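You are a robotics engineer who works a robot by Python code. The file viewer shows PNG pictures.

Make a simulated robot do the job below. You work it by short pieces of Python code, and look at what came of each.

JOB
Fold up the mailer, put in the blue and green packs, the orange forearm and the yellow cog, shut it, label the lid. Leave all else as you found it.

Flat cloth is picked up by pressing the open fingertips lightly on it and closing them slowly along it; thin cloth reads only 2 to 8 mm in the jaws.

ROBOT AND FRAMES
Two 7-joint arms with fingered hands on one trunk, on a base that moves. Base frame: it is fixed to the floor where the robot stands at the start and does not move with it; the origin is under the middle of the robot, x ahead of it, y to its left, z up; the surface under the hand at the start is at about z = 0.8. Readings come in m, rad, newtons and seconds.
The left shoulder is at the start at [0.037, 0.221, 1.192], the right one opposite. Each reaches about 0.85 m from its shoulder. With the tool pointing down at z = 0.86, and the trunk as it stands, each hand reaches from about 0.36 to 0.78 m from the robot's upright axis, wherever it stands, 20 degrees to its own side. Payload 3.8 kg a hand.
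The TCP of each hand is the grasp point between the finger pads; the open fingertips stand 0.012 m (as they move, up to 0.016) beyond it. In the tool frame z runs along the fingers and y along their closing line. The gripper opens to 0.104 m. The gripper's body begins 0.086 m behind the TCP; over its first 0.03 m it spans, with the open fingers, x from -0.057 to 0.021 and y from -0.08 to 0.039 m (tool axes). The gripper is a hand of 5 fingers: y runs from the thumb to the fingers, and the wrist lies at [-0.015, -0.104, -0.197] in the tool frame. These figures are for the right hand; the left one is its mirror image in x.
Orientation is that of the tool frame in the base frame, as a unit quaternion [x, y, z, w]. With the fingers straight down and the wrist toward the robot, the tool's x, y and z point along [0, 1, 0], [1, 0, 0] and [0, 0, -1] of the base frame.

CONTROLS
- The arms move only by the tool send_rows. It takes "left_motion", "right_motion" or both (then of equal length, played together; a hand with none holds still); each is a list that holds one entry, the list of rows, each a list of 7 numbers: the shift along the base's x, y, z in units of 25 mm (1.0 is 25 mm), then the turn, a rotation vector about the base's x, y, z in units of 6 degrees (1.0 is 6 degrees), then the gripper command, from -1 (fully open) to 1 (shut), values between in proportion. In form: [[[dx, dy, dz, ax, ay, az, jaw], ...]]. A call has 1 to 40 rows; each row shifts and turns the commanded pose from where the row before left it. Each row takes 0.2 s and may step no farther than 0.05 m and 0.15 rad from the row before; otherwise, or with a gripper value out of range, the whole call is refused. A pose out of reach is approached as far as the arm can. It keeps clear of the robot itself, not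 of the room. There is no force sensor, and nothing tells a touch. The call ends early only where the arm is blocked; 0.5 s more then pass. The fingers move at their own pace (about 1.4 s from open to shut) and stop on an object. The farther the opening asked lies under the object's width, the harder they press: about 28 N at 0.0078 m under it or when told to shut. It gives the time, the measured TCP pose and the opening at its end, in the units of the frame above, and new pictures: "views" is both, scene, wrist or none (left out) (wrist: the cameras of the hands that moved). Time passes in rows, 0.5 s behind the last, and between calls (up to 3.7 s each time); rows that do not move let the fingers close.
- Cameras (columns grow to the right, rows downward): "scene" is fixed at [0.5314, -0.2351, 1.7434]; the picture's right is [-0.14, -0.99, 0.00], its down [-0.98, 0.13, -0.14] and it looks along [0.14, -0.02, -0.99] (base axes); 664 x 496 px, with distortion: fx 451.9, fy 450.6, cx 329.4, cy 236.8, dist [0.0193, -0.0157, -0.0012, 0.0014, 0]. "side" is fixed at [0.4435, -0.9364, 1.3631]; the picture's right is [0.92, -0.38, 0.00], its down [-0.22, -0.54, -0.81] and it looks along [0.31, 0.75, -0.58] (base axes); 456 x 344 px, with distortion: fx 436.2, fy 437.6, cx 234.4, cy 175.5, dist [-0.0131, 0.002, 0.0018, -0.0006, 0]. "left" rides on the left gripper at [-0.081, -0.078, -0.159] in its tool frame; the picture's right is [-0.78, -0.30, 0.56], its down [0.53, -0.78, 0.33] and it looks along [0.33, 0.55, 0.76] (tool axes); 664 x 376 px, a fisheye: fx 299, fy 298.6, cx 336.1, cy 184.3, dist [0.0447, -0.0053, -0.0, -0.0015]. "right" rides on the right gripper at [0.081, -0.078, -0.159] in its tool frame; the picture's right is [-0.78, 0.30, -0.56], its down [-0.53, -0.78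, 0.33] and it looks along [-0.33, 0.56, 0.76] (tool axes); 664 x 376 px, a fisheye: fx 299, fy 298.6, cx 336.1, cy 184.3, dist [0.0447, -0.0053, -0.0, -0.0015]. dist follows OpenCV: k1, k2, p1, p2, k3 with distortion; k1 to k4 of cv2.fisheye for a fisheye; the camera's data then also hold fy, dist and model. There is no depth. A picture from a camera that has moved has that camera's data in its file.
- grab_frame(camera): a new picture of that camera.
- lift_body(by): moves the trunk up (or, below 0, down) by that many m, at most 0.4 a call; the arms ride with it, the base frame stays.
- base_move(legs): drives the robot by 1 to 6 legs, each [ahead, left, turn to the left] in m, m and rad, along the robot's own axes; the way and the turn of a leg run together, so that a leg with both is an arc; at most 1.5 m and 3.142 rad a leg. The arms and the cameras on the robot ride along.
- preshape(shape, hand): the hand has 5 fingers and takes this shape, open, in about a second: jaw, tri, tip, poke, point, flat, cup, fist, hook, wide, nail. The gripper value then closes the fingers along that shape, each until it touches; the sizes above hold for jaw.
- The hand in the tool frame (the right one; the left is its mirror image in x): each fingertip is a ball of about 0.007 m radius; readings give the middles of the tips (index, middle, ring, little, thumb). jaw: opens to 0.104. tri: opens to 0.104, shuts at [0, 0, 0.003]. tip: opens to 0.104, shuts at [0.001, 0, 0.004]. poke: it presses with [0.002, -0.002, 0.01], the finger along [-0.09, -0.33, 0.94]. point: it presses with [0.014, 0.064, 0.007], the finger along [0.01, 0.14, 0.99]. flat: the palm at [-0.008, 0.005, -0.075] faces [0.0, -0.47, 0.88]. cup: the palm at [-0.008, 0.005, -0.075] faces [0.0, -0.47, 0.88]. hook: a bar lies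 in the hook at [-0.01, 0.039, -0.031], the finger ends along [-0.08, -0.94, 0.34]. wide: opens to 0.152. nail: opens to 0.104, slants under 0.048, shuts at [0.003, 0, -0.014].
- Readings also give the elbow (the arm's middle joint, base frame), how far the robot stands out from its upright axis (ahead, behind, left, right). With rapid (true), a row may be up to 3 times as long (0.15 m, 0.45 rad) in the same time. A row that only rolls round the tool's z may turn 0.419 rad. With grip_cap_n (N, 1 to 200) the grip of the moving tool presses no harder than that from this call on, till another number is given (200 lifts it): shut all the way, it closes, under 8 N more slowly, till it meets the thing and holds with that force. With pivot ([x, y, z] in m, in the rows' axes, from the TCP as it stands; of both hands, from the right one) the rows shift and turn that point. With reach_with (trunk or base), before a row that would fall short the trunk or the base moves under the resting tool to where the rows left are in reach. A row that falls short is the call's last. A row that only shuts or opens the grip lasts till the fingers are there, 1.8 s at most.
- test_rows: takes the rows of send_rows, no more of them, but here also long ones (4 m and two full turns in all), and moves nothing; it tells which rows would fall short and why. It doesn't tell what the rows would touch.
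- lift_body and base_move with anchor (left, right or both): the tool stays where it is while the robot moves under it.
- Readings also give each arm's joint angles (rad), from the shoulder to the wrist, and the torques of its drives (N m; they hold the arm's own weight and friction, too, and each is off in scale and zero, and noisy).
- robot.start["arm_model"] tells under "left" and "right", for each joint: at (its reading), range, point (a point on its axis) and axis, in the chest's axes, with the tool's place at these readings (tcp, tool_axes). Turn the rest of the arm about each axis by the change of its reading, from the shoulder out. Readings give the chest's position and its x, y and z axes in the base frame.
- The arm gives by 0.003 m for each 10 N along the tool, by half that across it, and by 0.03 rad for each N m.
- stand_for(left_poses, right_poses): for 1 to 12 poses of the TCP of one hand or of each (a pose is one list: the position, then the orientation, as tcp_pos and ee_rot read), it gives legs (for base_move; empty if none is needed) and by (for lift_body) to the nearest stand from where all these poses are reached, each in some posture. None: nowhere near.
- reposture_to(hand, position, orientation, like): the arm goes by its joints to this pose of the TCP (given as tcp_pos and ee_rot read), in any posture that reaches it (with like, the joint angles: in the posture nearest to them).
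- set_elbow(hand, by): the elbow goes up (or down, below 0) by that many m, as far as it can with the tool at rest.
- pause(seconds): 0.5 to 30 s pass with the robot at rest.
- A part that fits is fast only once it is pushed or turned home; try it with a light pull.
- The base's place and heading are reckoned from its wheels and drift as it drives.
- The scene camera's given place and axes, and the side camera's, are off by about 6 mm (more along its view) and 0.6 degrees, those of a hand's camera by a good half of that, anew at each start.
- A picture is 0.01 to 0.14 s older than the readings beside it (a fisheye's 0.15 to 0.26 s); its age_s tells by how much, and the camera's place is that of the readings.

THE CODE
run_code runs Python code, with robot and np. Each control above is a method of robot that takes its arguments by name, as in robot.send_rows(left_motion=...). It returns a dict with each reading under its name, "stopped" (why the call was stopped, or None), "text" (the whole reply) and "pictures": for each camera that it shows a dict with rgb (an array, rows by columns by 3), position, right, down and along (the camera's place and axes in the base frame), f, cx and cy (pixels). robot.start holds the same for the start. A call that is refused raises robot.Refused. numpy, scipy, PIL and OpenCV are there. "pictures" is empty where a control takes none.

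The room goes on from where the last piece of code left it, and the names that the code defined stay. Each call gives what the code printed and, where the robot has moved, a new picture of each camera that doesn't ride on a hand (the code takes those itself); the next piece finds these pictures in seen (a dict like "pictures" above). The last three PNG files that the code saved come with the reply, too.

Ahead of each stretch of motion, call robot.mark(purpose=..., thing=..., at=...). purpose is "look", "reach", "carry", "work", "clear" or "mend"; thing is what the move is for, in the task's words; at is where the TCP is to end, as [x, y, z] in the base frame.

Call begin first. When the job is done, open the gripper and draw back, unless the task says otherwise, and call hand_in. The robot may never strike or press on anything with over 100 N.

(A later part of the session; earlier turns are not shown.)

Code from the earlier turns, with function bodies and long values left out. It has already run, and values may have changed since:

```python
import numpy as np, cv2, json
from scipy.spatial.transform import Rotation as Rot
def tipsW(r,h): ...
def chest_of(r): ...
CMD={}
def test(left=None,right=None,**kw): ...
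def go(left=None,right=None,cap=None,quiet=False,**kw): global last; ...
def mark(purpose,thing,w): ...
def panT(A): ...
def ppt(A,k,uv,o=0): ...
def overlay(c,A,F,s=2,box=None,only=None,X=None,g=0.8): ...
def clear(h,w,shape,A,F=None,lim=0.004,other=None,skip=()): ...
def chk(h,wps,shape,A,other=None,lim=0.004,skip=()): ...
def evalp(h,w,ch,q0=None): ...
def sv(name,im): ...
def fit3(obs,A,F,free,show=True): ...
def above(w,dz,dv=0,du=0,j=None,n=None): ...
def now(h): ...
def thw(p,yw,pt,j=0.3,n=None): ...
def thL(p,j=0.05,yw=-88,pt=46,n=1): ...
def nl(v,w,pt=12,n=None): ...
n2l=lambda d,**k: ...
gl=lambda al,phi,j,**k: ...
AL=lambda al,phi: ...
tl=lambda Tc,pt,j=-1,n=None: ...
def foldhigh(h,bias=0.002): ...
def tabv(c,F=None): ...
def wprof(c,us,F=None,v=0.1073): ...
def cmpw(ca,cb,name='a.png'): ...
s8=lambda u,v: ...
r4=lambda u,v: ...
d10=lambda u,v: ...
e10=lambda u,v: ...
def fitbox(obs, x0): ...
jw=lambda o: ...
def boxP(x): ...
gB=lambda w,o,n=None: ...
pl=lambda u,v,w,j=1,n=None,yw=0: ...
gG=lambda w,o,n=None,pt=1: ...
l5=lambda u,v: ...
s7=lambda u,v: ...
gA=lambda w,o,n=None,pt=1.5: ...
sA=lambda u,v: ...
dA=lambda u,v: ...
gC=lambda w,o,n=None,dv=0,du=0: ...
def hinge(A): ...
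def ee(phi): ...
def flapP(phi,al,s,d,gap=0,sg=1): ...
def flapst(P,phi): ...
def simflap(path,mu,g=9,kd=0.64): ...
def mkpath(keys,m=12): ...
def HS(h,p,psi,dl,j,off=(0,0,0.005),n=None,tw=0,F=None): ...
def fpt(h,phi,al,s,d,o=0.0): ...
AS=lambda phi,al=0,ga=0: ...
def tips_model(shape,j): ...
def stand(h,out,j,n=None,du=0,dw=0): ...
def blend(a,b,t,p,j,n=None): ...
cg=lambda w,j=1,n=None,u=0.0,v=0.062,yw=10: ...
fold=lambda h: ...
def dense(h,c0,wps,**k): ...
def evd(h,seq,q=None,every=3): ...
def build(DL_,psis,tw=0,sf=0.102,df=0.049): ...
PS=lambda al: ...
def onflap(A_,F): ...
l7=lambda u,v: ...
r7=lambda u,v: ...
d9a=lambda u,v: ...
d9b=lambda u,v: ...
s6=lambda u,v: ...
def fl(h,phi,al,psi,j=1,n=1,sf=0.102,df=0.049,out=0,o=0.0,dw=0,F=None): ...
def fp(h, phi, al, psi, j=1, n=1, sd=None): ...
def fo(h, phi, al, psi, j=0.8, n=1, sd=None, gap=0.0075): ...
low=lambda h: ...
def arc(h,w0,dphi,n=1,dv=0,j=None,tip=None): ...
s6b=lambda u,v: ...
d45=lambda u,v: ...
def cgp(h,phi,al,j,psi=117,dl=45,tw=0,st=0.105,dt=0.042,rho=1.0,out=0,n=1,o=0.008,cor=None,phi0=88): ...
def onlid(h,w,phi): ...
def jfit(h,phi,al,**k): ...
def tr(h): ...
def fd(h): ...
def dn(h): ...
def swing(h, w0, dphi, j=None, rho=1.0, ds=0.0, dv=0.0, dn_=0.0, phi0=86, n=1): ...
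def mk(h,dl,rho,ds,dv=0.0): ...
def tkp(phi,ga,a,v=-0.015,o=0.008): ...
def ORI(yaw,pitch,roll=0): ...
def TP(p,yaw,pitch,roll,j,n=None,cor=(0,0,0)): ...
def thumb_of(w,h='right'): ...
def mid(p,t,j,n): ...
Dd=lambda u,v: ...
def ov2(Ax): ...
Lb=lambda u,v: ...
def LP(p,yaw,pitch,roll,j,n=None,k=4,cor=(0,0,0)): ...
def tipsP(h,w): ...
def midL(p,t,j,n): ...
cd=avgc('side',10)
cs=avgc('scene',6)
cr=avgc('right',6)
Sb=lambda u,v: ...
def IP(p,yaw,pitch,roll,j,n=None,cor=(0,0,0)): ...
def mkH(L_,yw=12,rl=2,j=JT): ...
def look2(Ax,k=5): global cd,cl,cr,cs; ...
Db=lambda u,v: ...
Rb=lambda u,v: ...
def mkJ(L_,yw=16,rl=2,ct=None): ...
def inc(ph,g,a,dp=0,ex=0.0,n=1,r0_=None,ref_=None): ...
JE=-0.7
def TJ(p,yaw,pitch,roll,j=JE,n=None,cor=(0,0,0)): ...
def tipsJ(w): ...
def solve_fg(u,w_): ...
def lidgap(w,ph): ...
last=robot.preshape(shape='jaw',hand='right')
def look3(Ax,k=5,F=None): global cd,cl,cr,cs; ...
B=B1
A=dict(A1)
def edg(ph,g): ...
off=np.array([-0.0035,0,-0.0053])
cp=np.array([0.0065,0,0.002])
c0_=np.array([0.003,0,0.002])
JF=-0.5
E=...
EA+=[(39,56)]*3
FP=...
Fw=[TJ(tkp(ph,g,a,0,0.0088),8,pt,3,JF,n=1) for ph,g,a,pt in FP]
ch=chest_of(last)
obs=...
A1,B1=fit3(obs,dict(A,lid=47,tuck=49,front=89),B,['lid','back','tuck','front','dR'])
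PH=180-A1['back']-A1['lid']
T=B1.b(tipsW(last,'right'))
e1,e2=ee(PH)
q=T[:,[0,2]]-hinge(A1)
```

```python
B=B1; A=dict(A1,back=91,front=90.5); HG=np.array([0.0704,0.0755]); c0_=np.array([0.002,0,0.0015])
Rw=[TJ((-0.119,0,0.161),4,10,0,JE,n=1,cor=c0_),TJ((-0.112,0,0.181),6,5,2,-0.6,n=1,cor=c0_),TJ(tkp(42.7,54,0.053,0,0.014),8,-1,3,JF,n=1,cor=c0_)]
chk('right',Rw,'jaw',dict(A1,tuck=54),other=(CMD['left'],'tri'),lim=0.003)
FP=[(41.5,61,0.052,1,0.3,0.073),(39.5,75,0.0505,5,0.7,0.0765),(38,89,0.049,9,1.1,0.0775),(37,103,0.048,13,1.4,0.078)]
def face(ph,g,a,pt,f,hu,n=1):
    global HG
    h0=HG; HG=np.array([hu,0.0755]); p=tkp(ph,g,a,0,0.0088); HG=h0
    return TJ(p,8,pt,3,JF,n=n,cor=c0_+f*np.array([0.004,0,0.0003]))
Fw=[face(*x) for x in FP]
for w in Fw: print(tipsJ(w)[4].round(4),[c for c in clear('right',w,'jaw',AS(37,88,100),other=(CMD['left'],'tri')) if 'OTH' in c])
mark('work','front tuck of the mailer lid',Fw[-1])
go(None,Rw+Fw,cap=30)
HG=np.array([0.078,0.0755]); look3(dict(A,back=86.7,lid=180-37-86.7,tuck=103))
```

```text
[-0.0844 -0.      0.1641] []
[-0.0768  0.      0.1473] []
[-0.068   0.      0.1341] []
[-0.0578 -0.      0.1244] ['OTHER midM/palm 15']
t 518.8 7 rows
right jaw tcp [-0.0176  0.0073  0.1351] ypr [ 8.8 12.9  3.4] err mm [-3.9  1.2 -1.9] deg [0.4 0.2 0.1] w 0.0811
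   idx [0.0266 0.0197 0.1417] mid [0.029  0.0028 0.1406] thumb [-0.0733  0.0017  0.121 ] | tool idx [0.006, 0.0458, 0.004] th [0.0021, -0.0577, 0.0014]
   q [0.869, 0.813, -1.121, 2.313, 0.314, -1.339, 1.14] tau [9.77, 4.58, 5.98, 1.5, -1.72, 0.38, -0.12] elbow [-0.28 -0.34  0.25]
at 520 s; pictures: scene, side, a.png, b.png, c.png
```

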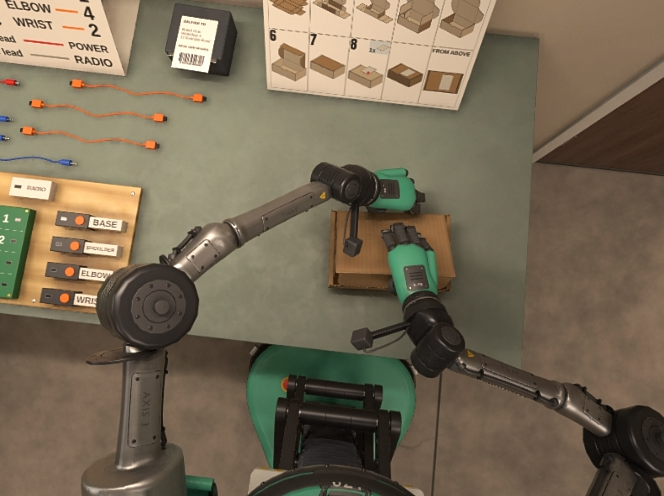

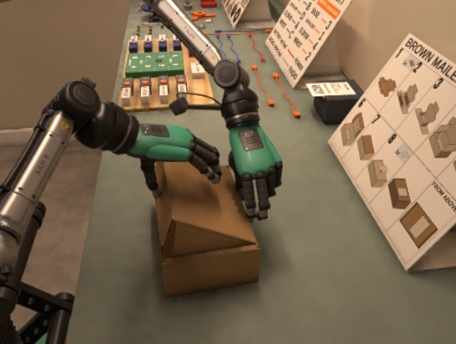

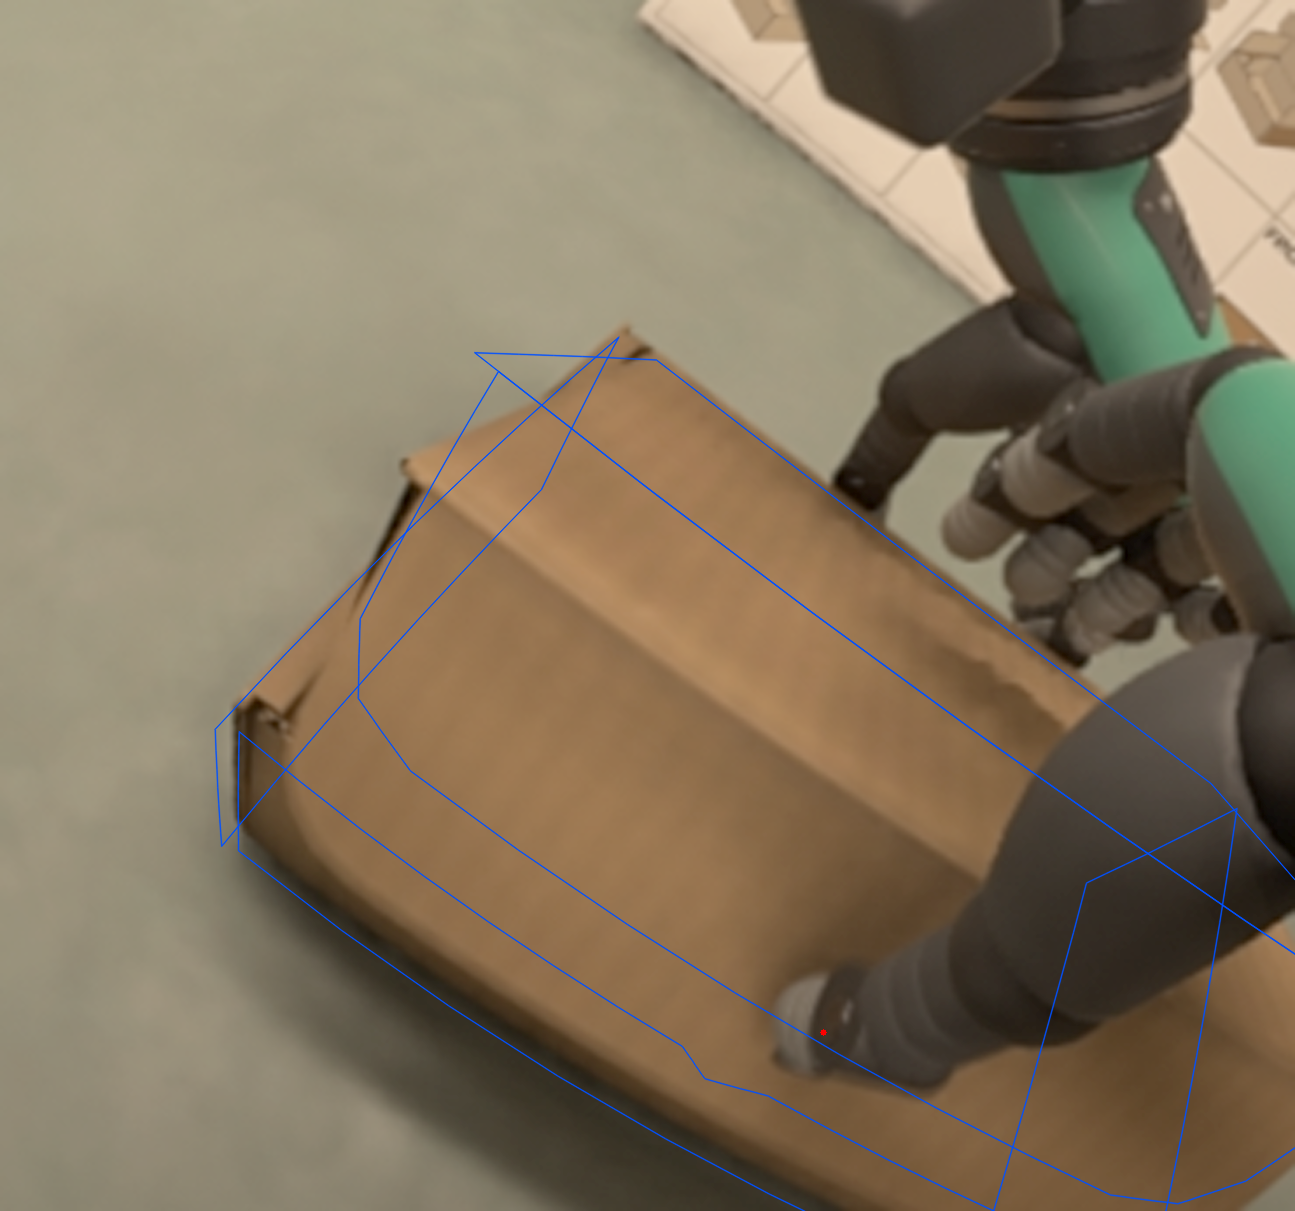

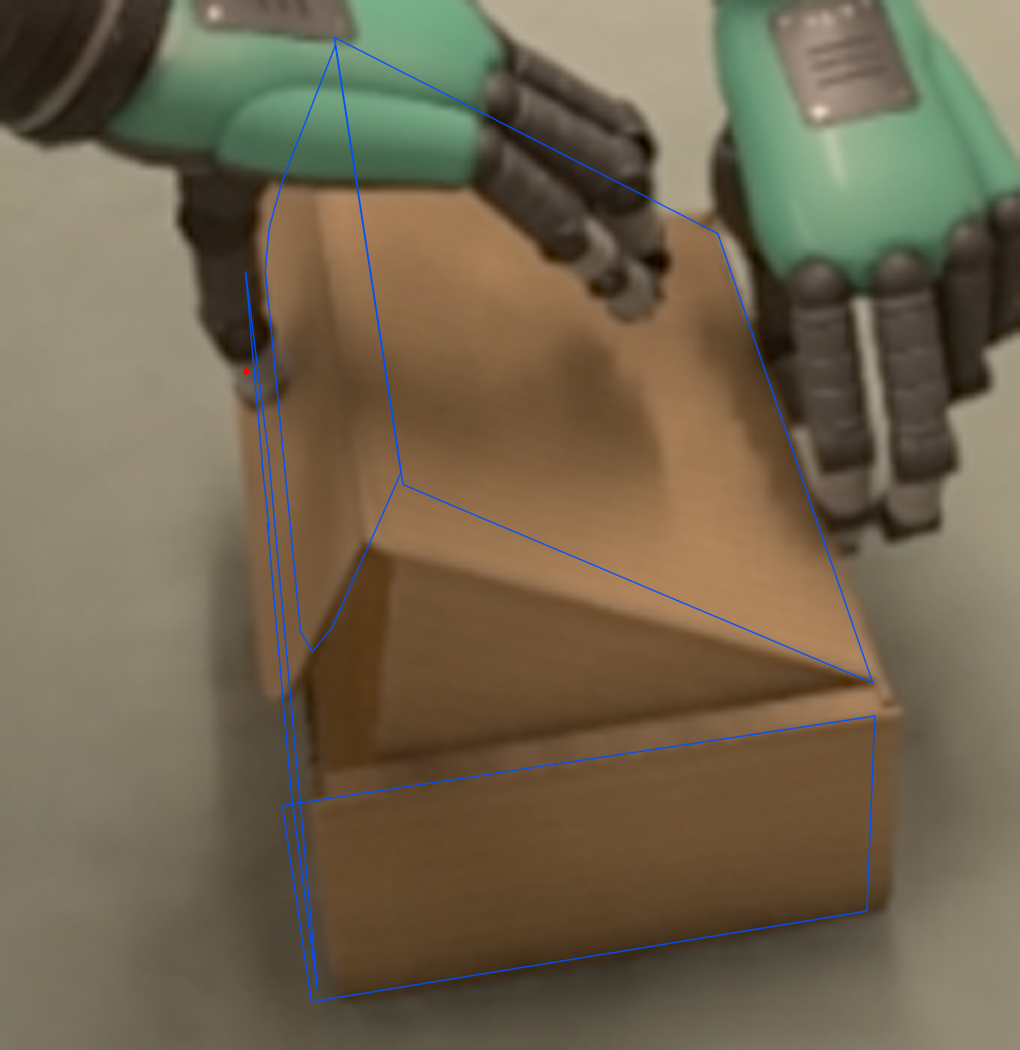

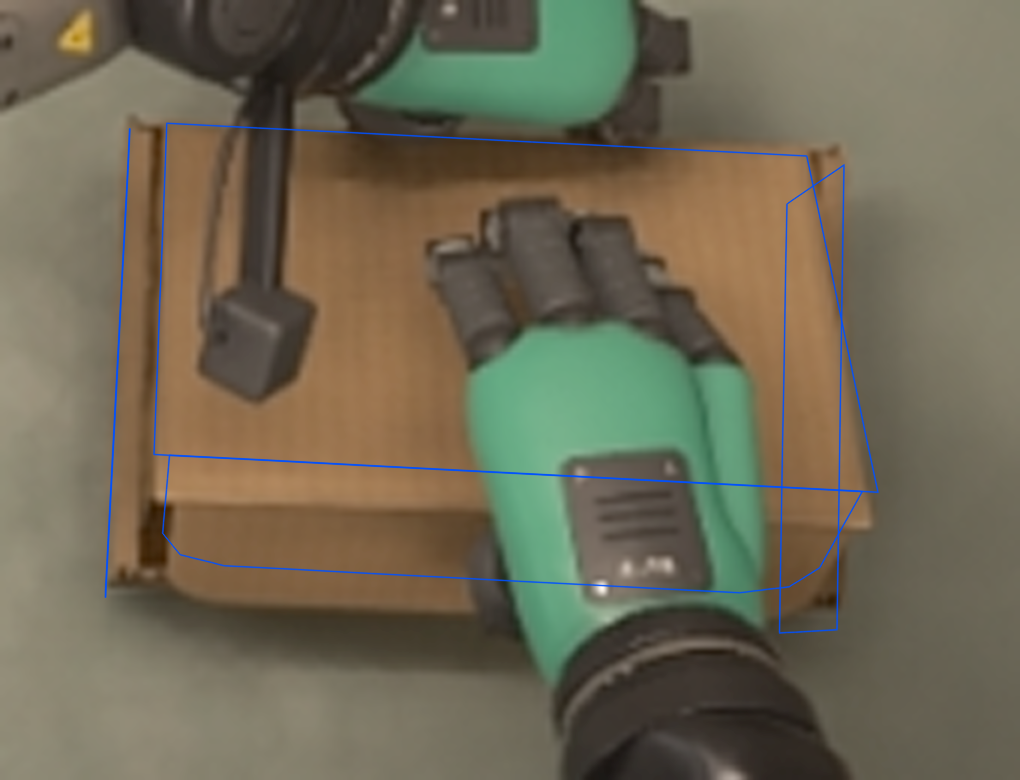

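```python
obs=[(cs,'lid',(0.293,0.1045),Sb(149,500)),(cs,'lid',(0.293,-0.1045),Sb(870,527)),
(cs,'oL',(-0.0755,0.191),Sb(108,579)),(cs,'oL',(0.0755,0.191),Sb(128,121)),(cs,'oR',(0.0755,-0.191),Sb(843,147)),(cs,'lid',(0.148,0.1045),Sb(163,127)),(cs,'tuck',(0.363,0.06),Sb(290,606)),(cs,'oR',(-0.0755,-0.191),Sb(843,606)),
(cd,'oR',(0.0755,-0.191),Db(903,717)),(cd,'oR',(0.0755,-0.1165),Db(888,908)),(cd,'oR',(-0.0755,-0.191),Db(318,800)),(cd,'oR',(-0.0755,-0.1165),Db(340,993)),(cd,'lid',(0.293,-0.1045),Db(371,547)),(cd,'tuck',(0.359,-0.091),Db(274,697)),
(cr,'lid',(0.293,0.1045),Rb(404,464)),(cr,'oL',(-0.0755,0.191),Rb(236,708)),(cr,'oL',(-0.0755,0.1165),Rb(238,822)),(cr,'front',(-0.149,0.1125),Rb(265,715)),(cr,'oL',(0.0755,0.191),Rb(625,325)),(cr,'tuck',(0.357,0.094),Rb(295,838))]
A1,B1=fit3(obs,dict(A,lid=60,tuck=91,front=90,back=91),B,['lid','back','tuck','front'])
PH=180-A1['back']-A1['lid']; print(B.b(np.r_[B1.cen,0.799]), 'phi',PH,hinge(A1))
Tt=panT(A1)['tuck']; th=B1.b(tipsW(last,'right')[4]); print(th,(th-Tt[1])@Tt[0]-[0.293,0,0],'edge',ppt(A1,'tuck',(0.363,0)),'wall top',ppt(A1,'front',(-0.149,0.05)))
sv('a.png',overlay(cr,A1,B1,4,(100,100,400,376),only=['tuck','lid','oL','front'],g=0.6))
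sv('b.png',overlay(cd,A1,B1,8,(130,140,230,305),only=['tuck','lid','oR','front'],g=0.7))
```

```text
cen [ 0.6128 -0.3639] yaw -9.79 {'lid': 59.9, 'back': 91.3, 'tuck': 87.2, 'front': 90.9} res [ 0.9 -0.2 -1.  -0.3  0.4 -0.8 -0.1 -1.5 -0.3 -1.5  0.1 -0.5 -0.3  4.3 -0.3 -0.7  0.6 -1.5  1.5 -0.8 -0.   0.6  0.8  1.2  0.2  0.2 -4.5  0.7  0.1  2.9  0.6
  1.8  0.2  3.3 -0.3 -0.2  0.2  0.3 -0.9 -7.1]
[ 0.007  -0.0003  0.    ] phi 28.797725659808172 [0.072  0.0755]
[-0.0803  0.0032  0.121 ] [ 0.0339  0.0032 -0.0087] edge [-0.0918  0.      0.0857] wall top [-0.0725  0.05    0.0765]
at 520 s; pictures: a.png, b.png
```

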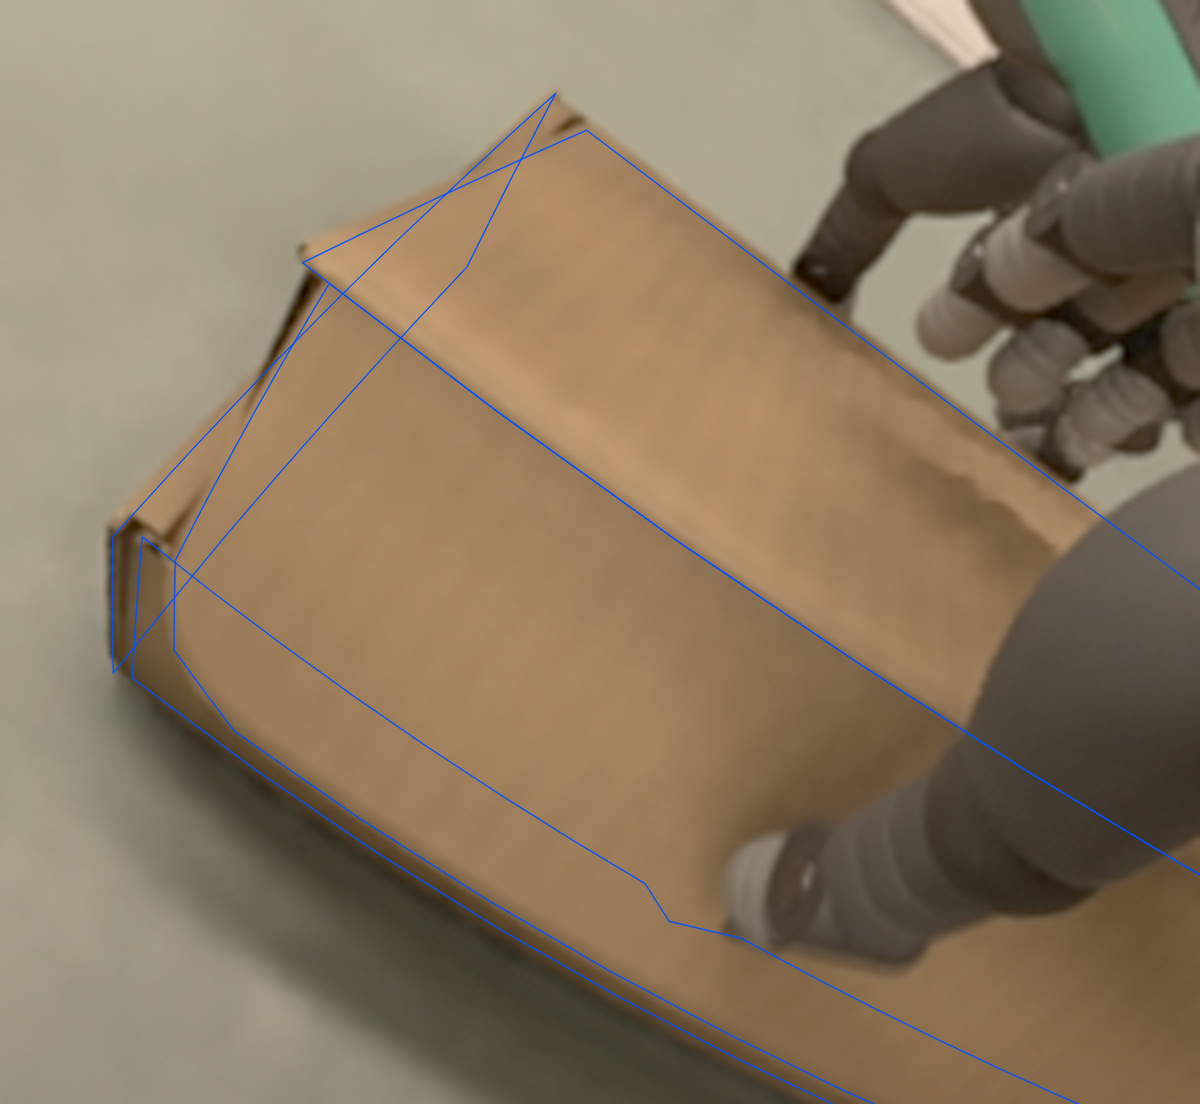

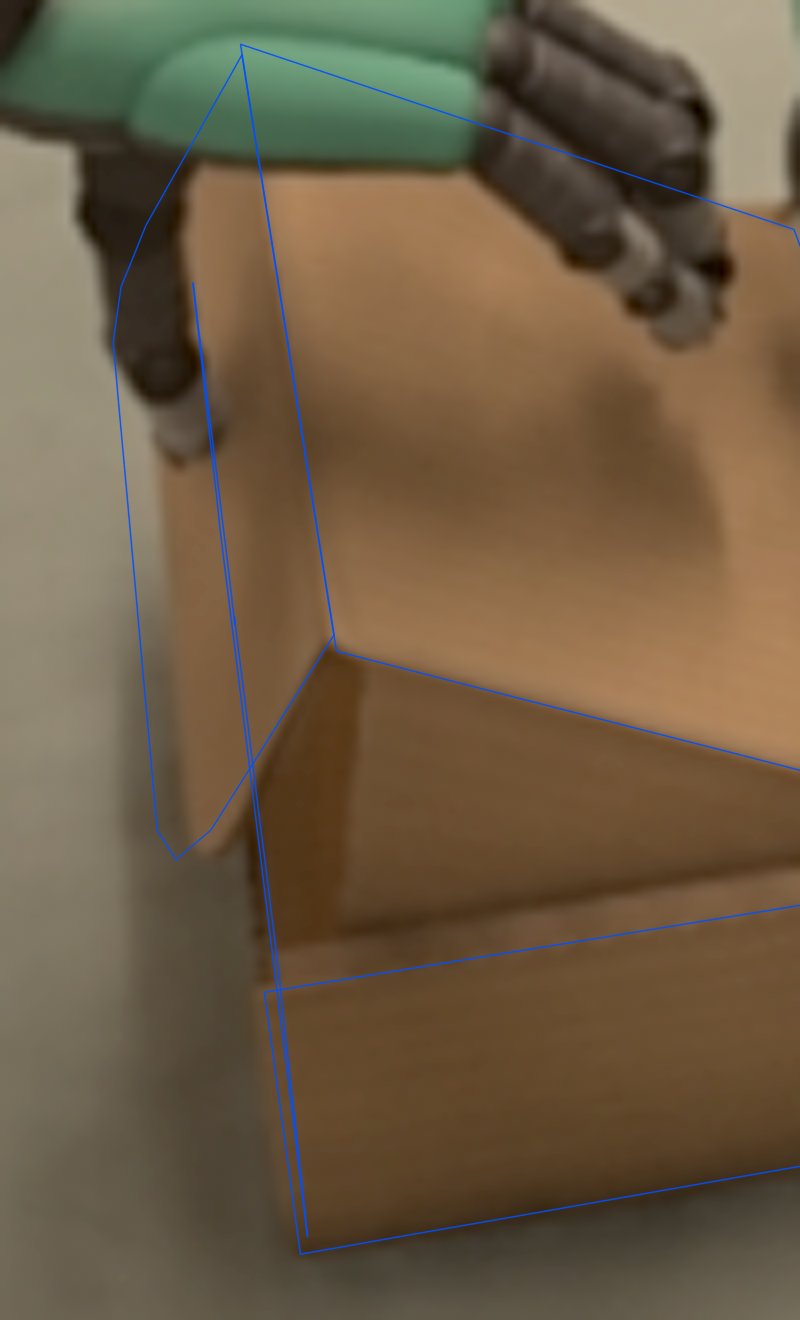

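```python
B=B1; A=dict(A1,tuck=93.5); HG=hinge(A)
def incJ(r,du,dw,dp=0,j=None,n=1,dv=0):
    j=r['j'] if j is None else j; t0=r['p']+r['R']@tips_model('jaw',r['j'])[4]; th=tips_model('jaw',j)[4]
    Rm=B.R@Rot.from_euler('y',-dp,degrees=True).as_matrix()@B.R.T@r['R']
    return dict(p=t0+B.R@np.array([du,dv,dw])-Rm@th,R=Rm,j=j,n=n,off=th)
r0=dict(CMD['right'])
Wg=[incJ(r0,0.008,0.0035,0,-0.32),incJ(r0,0.016,0.0065,0,-0.15),incJ(r0,0.016,0.0065,0,-0.15)]
for w in Wg: print(tipsJ(w)[4].round(4),lidgap(w,33)[1],[c for c in clear('right',w,'jaw',AS(33,88,100),other=(CMD['left'],'tri')) if 'tuck:thT' not in c])
mark('work','front tuck of the mailer lid',Wg[-1])
go(None,Wg,cap=30)
look3(AS(33,88,111))
```

```text
[-0.0568  0.0013  0.1279] [0.077, 0.024] ['OTHER midM/palm 15']
[-0.0488  0.0013  0.1309] [0.078, 0.025] ['lid:thP 2', 'OTHER midM/palm 13']
[-0.0488  0.0013  0.1309] [0.078, 0.025] ['lid:thP 2', 'OTHER midM/palm 13']
t 521.1 3 rows
right jaw tcp [-0.0154  0.0057  0.1399] ypr [ 7.8 12.9  3.2] err mm [-2.1  0.1 -1.8] deg [ 0.3  0.2 -0. ] w 0.0756
   idx [0.0246 0.0174 0.1441] mid [0.0297 0.0008 0.1452] thumb [-0.06    0.0009  0.1258] | tool idx [0.0065, 0.041, 0.0054] th [0.0005, -0.0469, 0.0038]
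   q [0.885, 0.806, -1.107, 2.293, 0.339, -1.335, 1.121] tau [10.91, 2.78, 6.66, 1.21, -1.84, 0.6, -0.07] elbow [-0.29 -0.34  0.25]
at 523 s; pictures: scene, side, a.png, b.png, c.png
```

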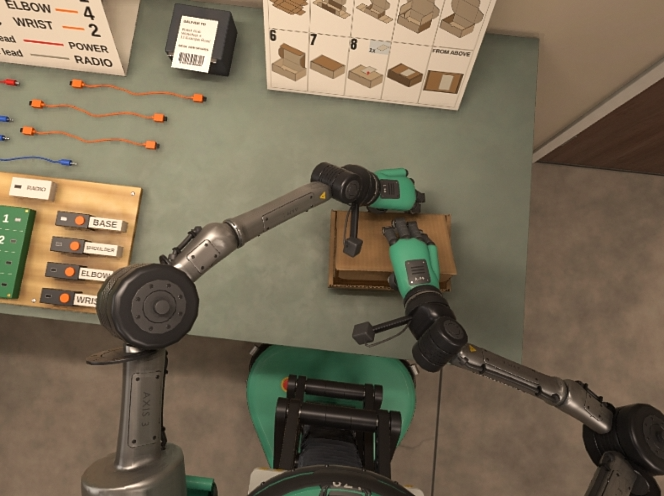

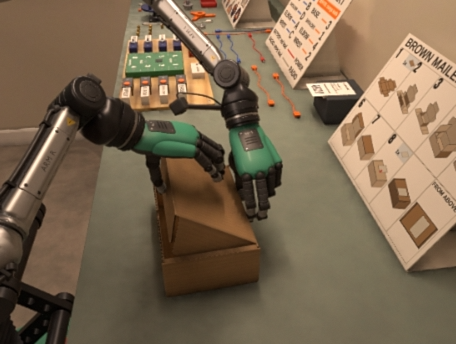

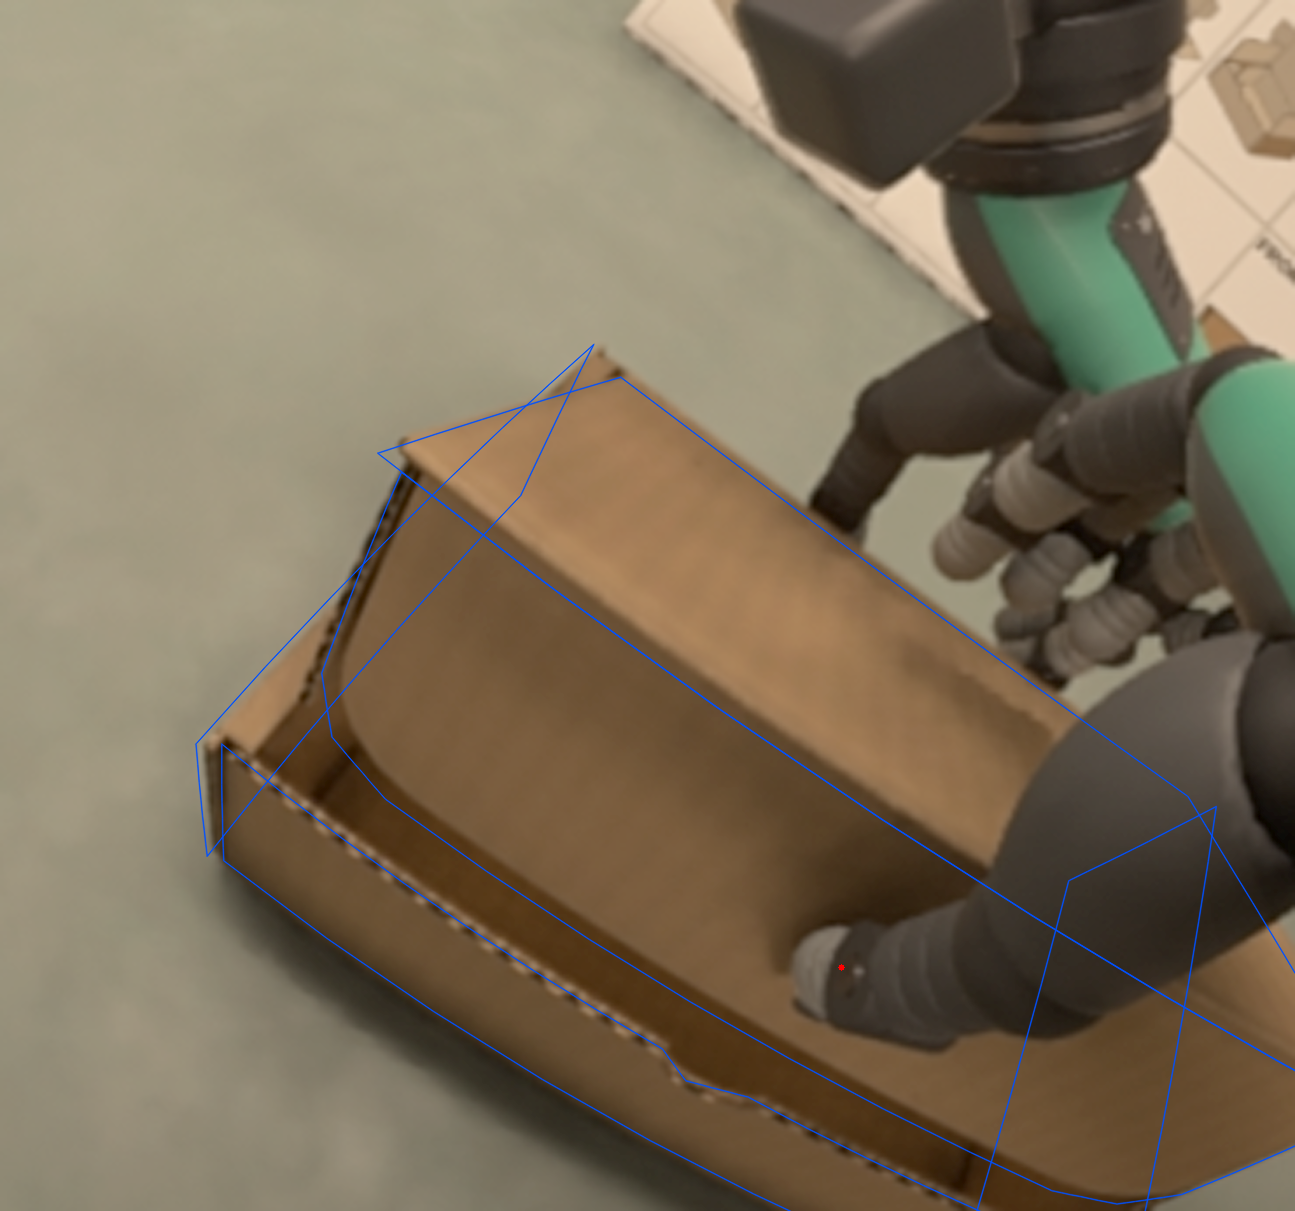

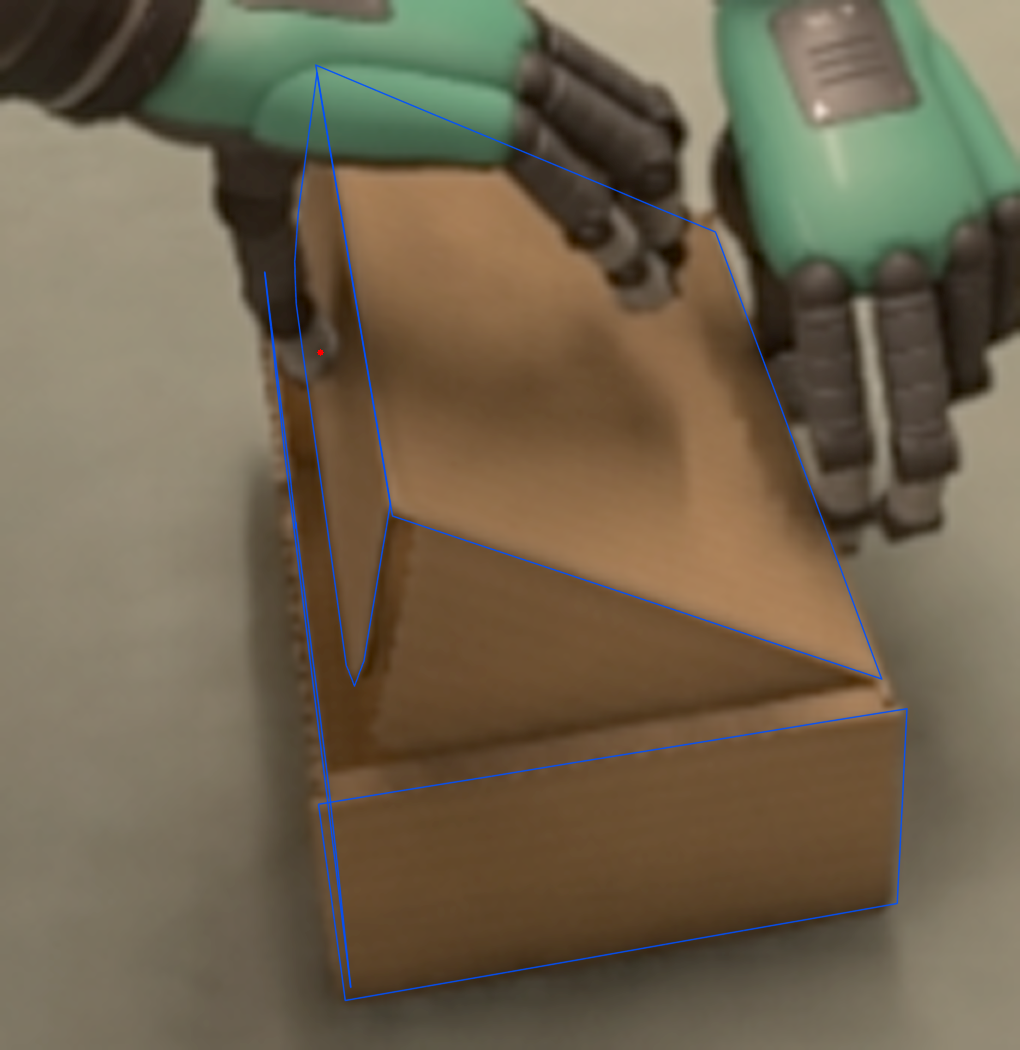

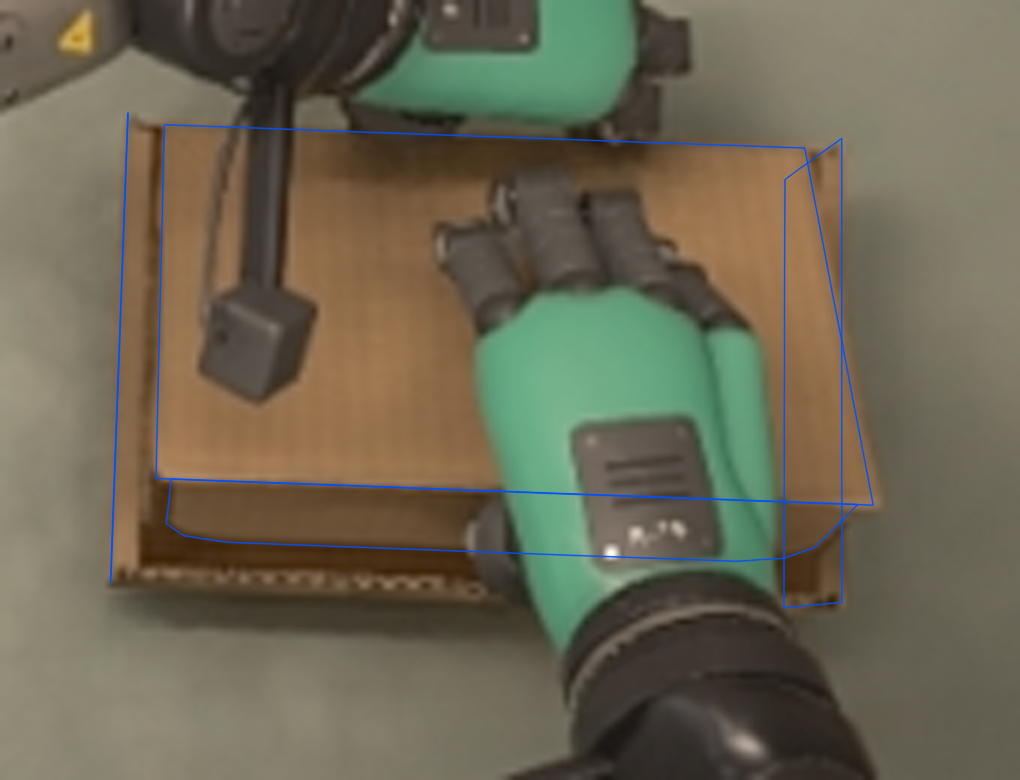

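```python
r0=dict(CMD['right']); ref=tkp(33.3,112,0.031)
Wh=[]
for ph,g,ex in ((28,111,0),(23,108,-0.001),(18.5,104.5,-0.002)):
    d=tkp(ph,g,0.031)-ref; Wh.append(incJ(r0,d[0]+ex,d[2],0.5)); print(d,lidgap(Wh[-1],ph)[1])
mark('work','lid of the mailer',Wh[-1])
go(None,Wh,cap=30)
look3(AS(18.5,88,104.5))
```

```text
[-0.0046  0.     -0.0125] [0.073, 0.018]
[-0.009   0.     -0.0243] [0.071, 0.012]
[-0.0125  0.     -0.0351] [0.07, 0.006]
t 523.7 3 rows
right jaw tcp [-0.0312  0.0058  0.1053] ypr [ 7.9 13.4  3.2] err mm [-3.4  0.2 -1.5] deg [0.3 0.1 0. ] w 0.0604
   idx [0.0049 0.0165 0.1092] mid [0.0087 0.0005 0.1107] thumb [-0.0661  0.0025  0.0937] | tool idx [0.0059, 0.0371, 0.0052] th [0.0009, -0.0368, 0.0032]
   q [0.798, 0.833, -1.154, 2.304, 0.211, -1.278, 1.166] tau [9.36, 3.59, 5.53, 2.16, -1.36, 0.6, 0.01] elbow [-0.31 -0.34  0.24]
at 524 s; pictures: scene, side, a.png, b.png, c.png
```

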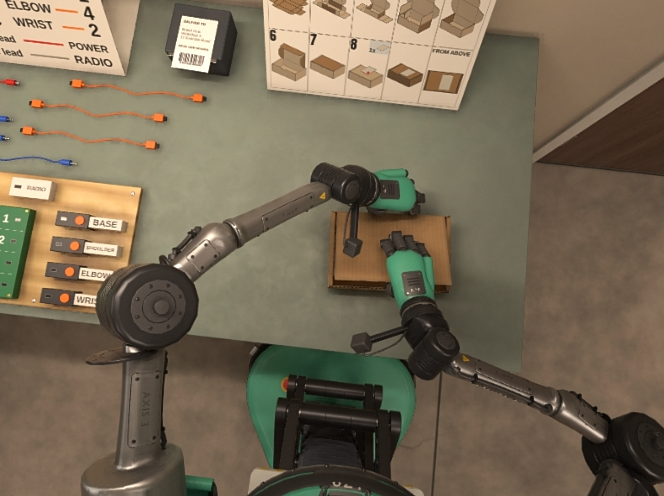

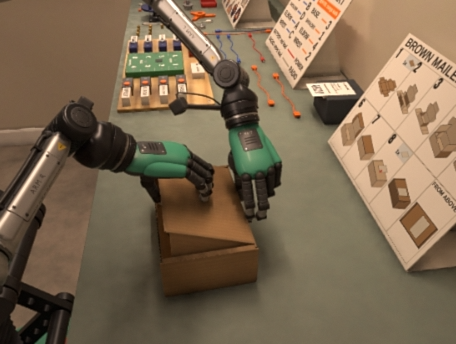

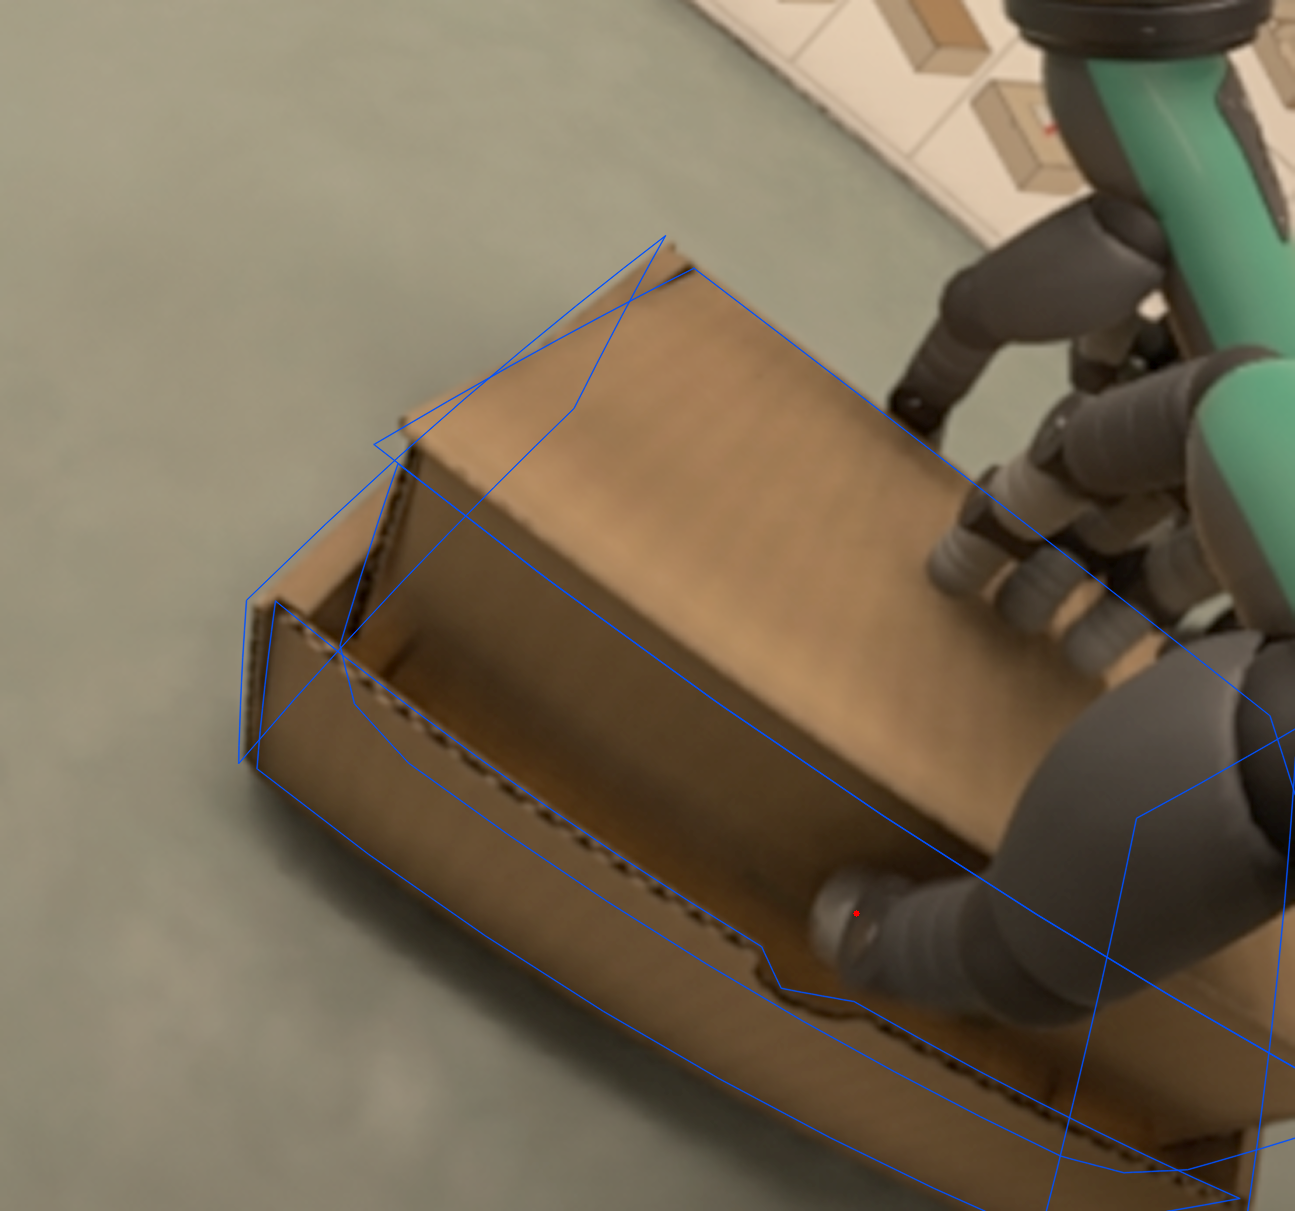

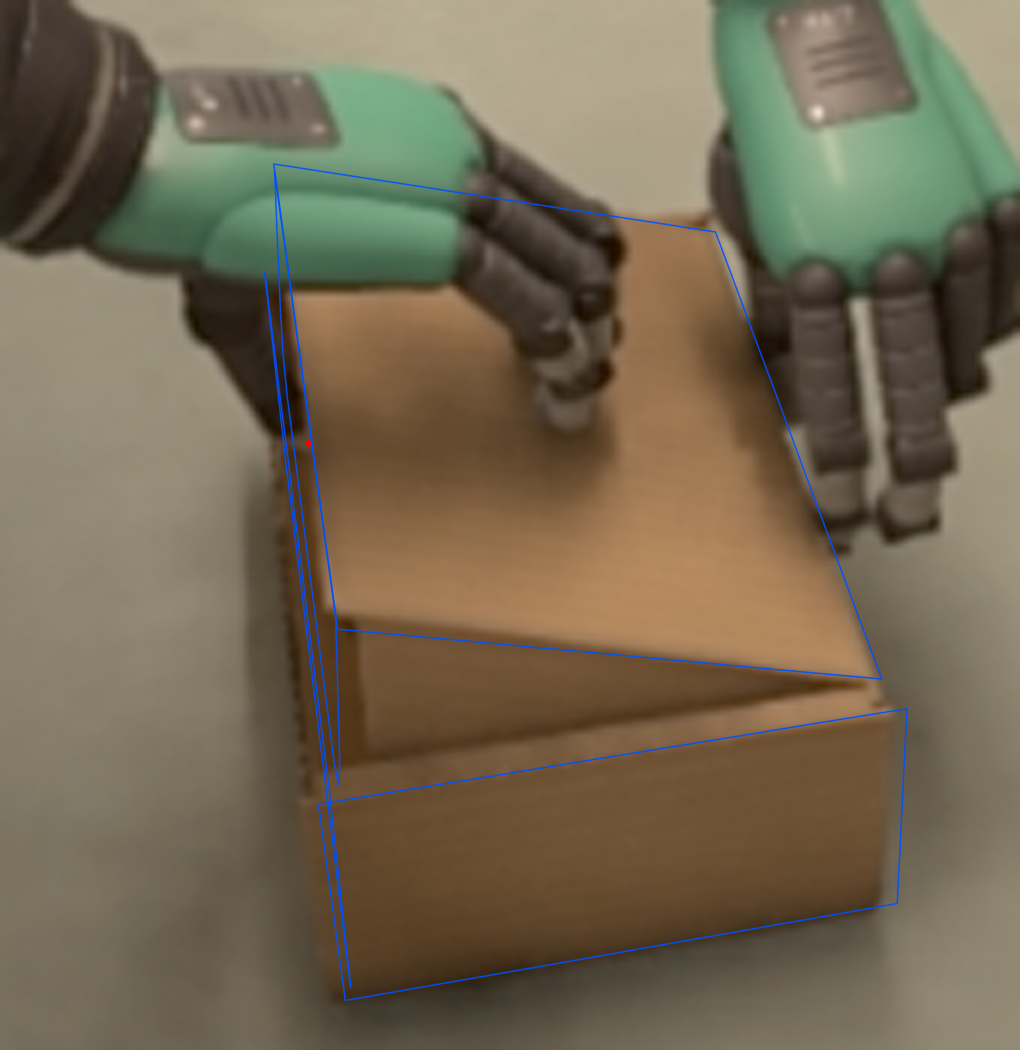

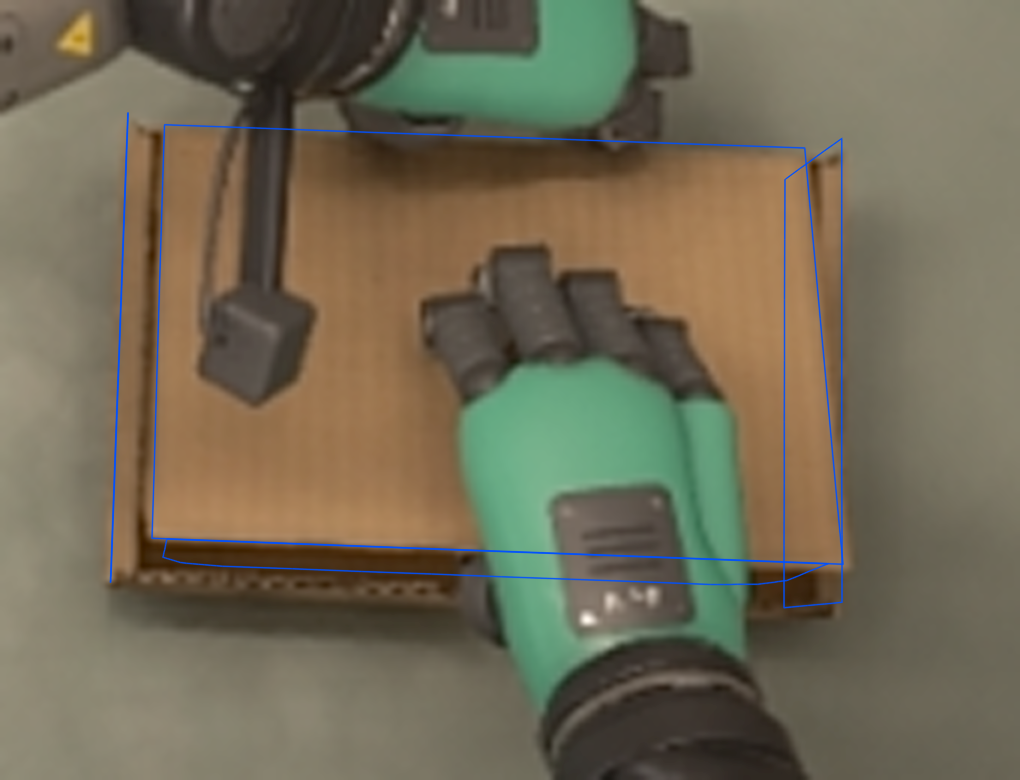

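```python
def incI(r,du,dw,dp=0,j=None,n=1,dv=0):
    j=r['j'] if j is None else j; t0=r['p']+r['R']@tips_model('jaw',r['j'])[0]; th=tips_model('jaw',j)[0]
    Rm=B.R@Rot.from_euler('y',-dp,degrees=True).as_matrix()@B.R.T@r['R']
    return dict(p=t0+B.R@np.array([du,dv,dw])-Rm@th,R=Rm,j=j,n=n,off=th)
r0=dict(CMD['right']); l0=dict(CMD['left'])
Wi=[incI(r0,0,0,-3,-0.45),incI(r0,0,0,-5,-0.72),incI(r0,-0.001,-0.002,-5,-0.72),incI(r0,-0.004,-0.011,-5,-0.72),incI(r0,-0.0065,-0.021,-5,-0.72),incI(r0,-0.007,-0.028,-5,-0.72)]
for w in Wi: print(tipsJ(w)[[0,4]].round(4).tolist(),clear('right',w,'jaw',AS(0,88,90),skip=('lid','tuck'),lim=0.008))
Lw=[dict(l0,n=3),above(l0,0,0,0.008,n=3)]
mark('work','lid of the mailer',Wi[-1])
go(Lw,Wi,cap=30)
look3(AS(0,88,90))
```

```text
[[0.0074, 0.0162, 0.1124], [-0.0791, -0.0006, 0.0967]] []
[[0.0074, 0.0162, 0.1124], [-0.0932, -0.0023, 0.0977]] []
[[0.0064, 0.0162, 0.1104], [-0.0942, -0.0023, 0.0957]] []
[[0.0034, 0.0162, 0.1014], [-0.0972, -0.0023, 0.0867]] []
[[0.0009, 0.0162, 0.0914], [-0.0997, -0.0023, 0.0767]] []
[[0.0004, 0.0162, 0.0844], [-0.1002, -0.0023, 0.0697]] []
t 525.9 6 rows
left tri tcp [ 0.0905 -0.0021  0.0695] ypr [-83.8   3.    1.9] err mm [-2.5  0.5 -0.1] deg [-0.   0.1 -0.3] w 0.0459
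   idx [ 0.0847 -0.0328  0.0671] mid [ 0.1023 -0.031   0.0674] thumb [0.0872 0.0286 0.0652] | tool idx [-0.0091, 0.0298, 0.0037] th [-0.0001, -0.031, 0.0027]
   q [1.742, 0.225, -2.157, 1.169, -0.607, 0.546, 2.124] tau [18.0, 1.09, 5.96, -3.05, 0.22, -0.71, 0.11] elbow [-0.11  0.33  0.4 ]
right jaw tcp [-0.0502  0.0044  0.0804] ypr [7.7 9.4 3.4] err mm [-0.6  0.6  0.9] deg [ 0.  -0.8  0.1] w 0.0946
   idx [0.0033 0.0174 0.0862] mid [0.013  0.0014 0.0864] thumb [-0.1018 -0.0018  0.0689] | tool idx [0.006, 0.0549, 0.0035] th [0.0001, -0.0532, 0.0029]
   q [0.749, 0.841, -1.173, 2.297, 0.223, -1.272, 1.171] tau [6.7, 4.7, 3.45, 2.32, 0.05, -0.02, -0.05] elbow [-0.32 -0.34  0.24]
at 526 s; pictures: scene, side, a.png, b.png, c.png
```

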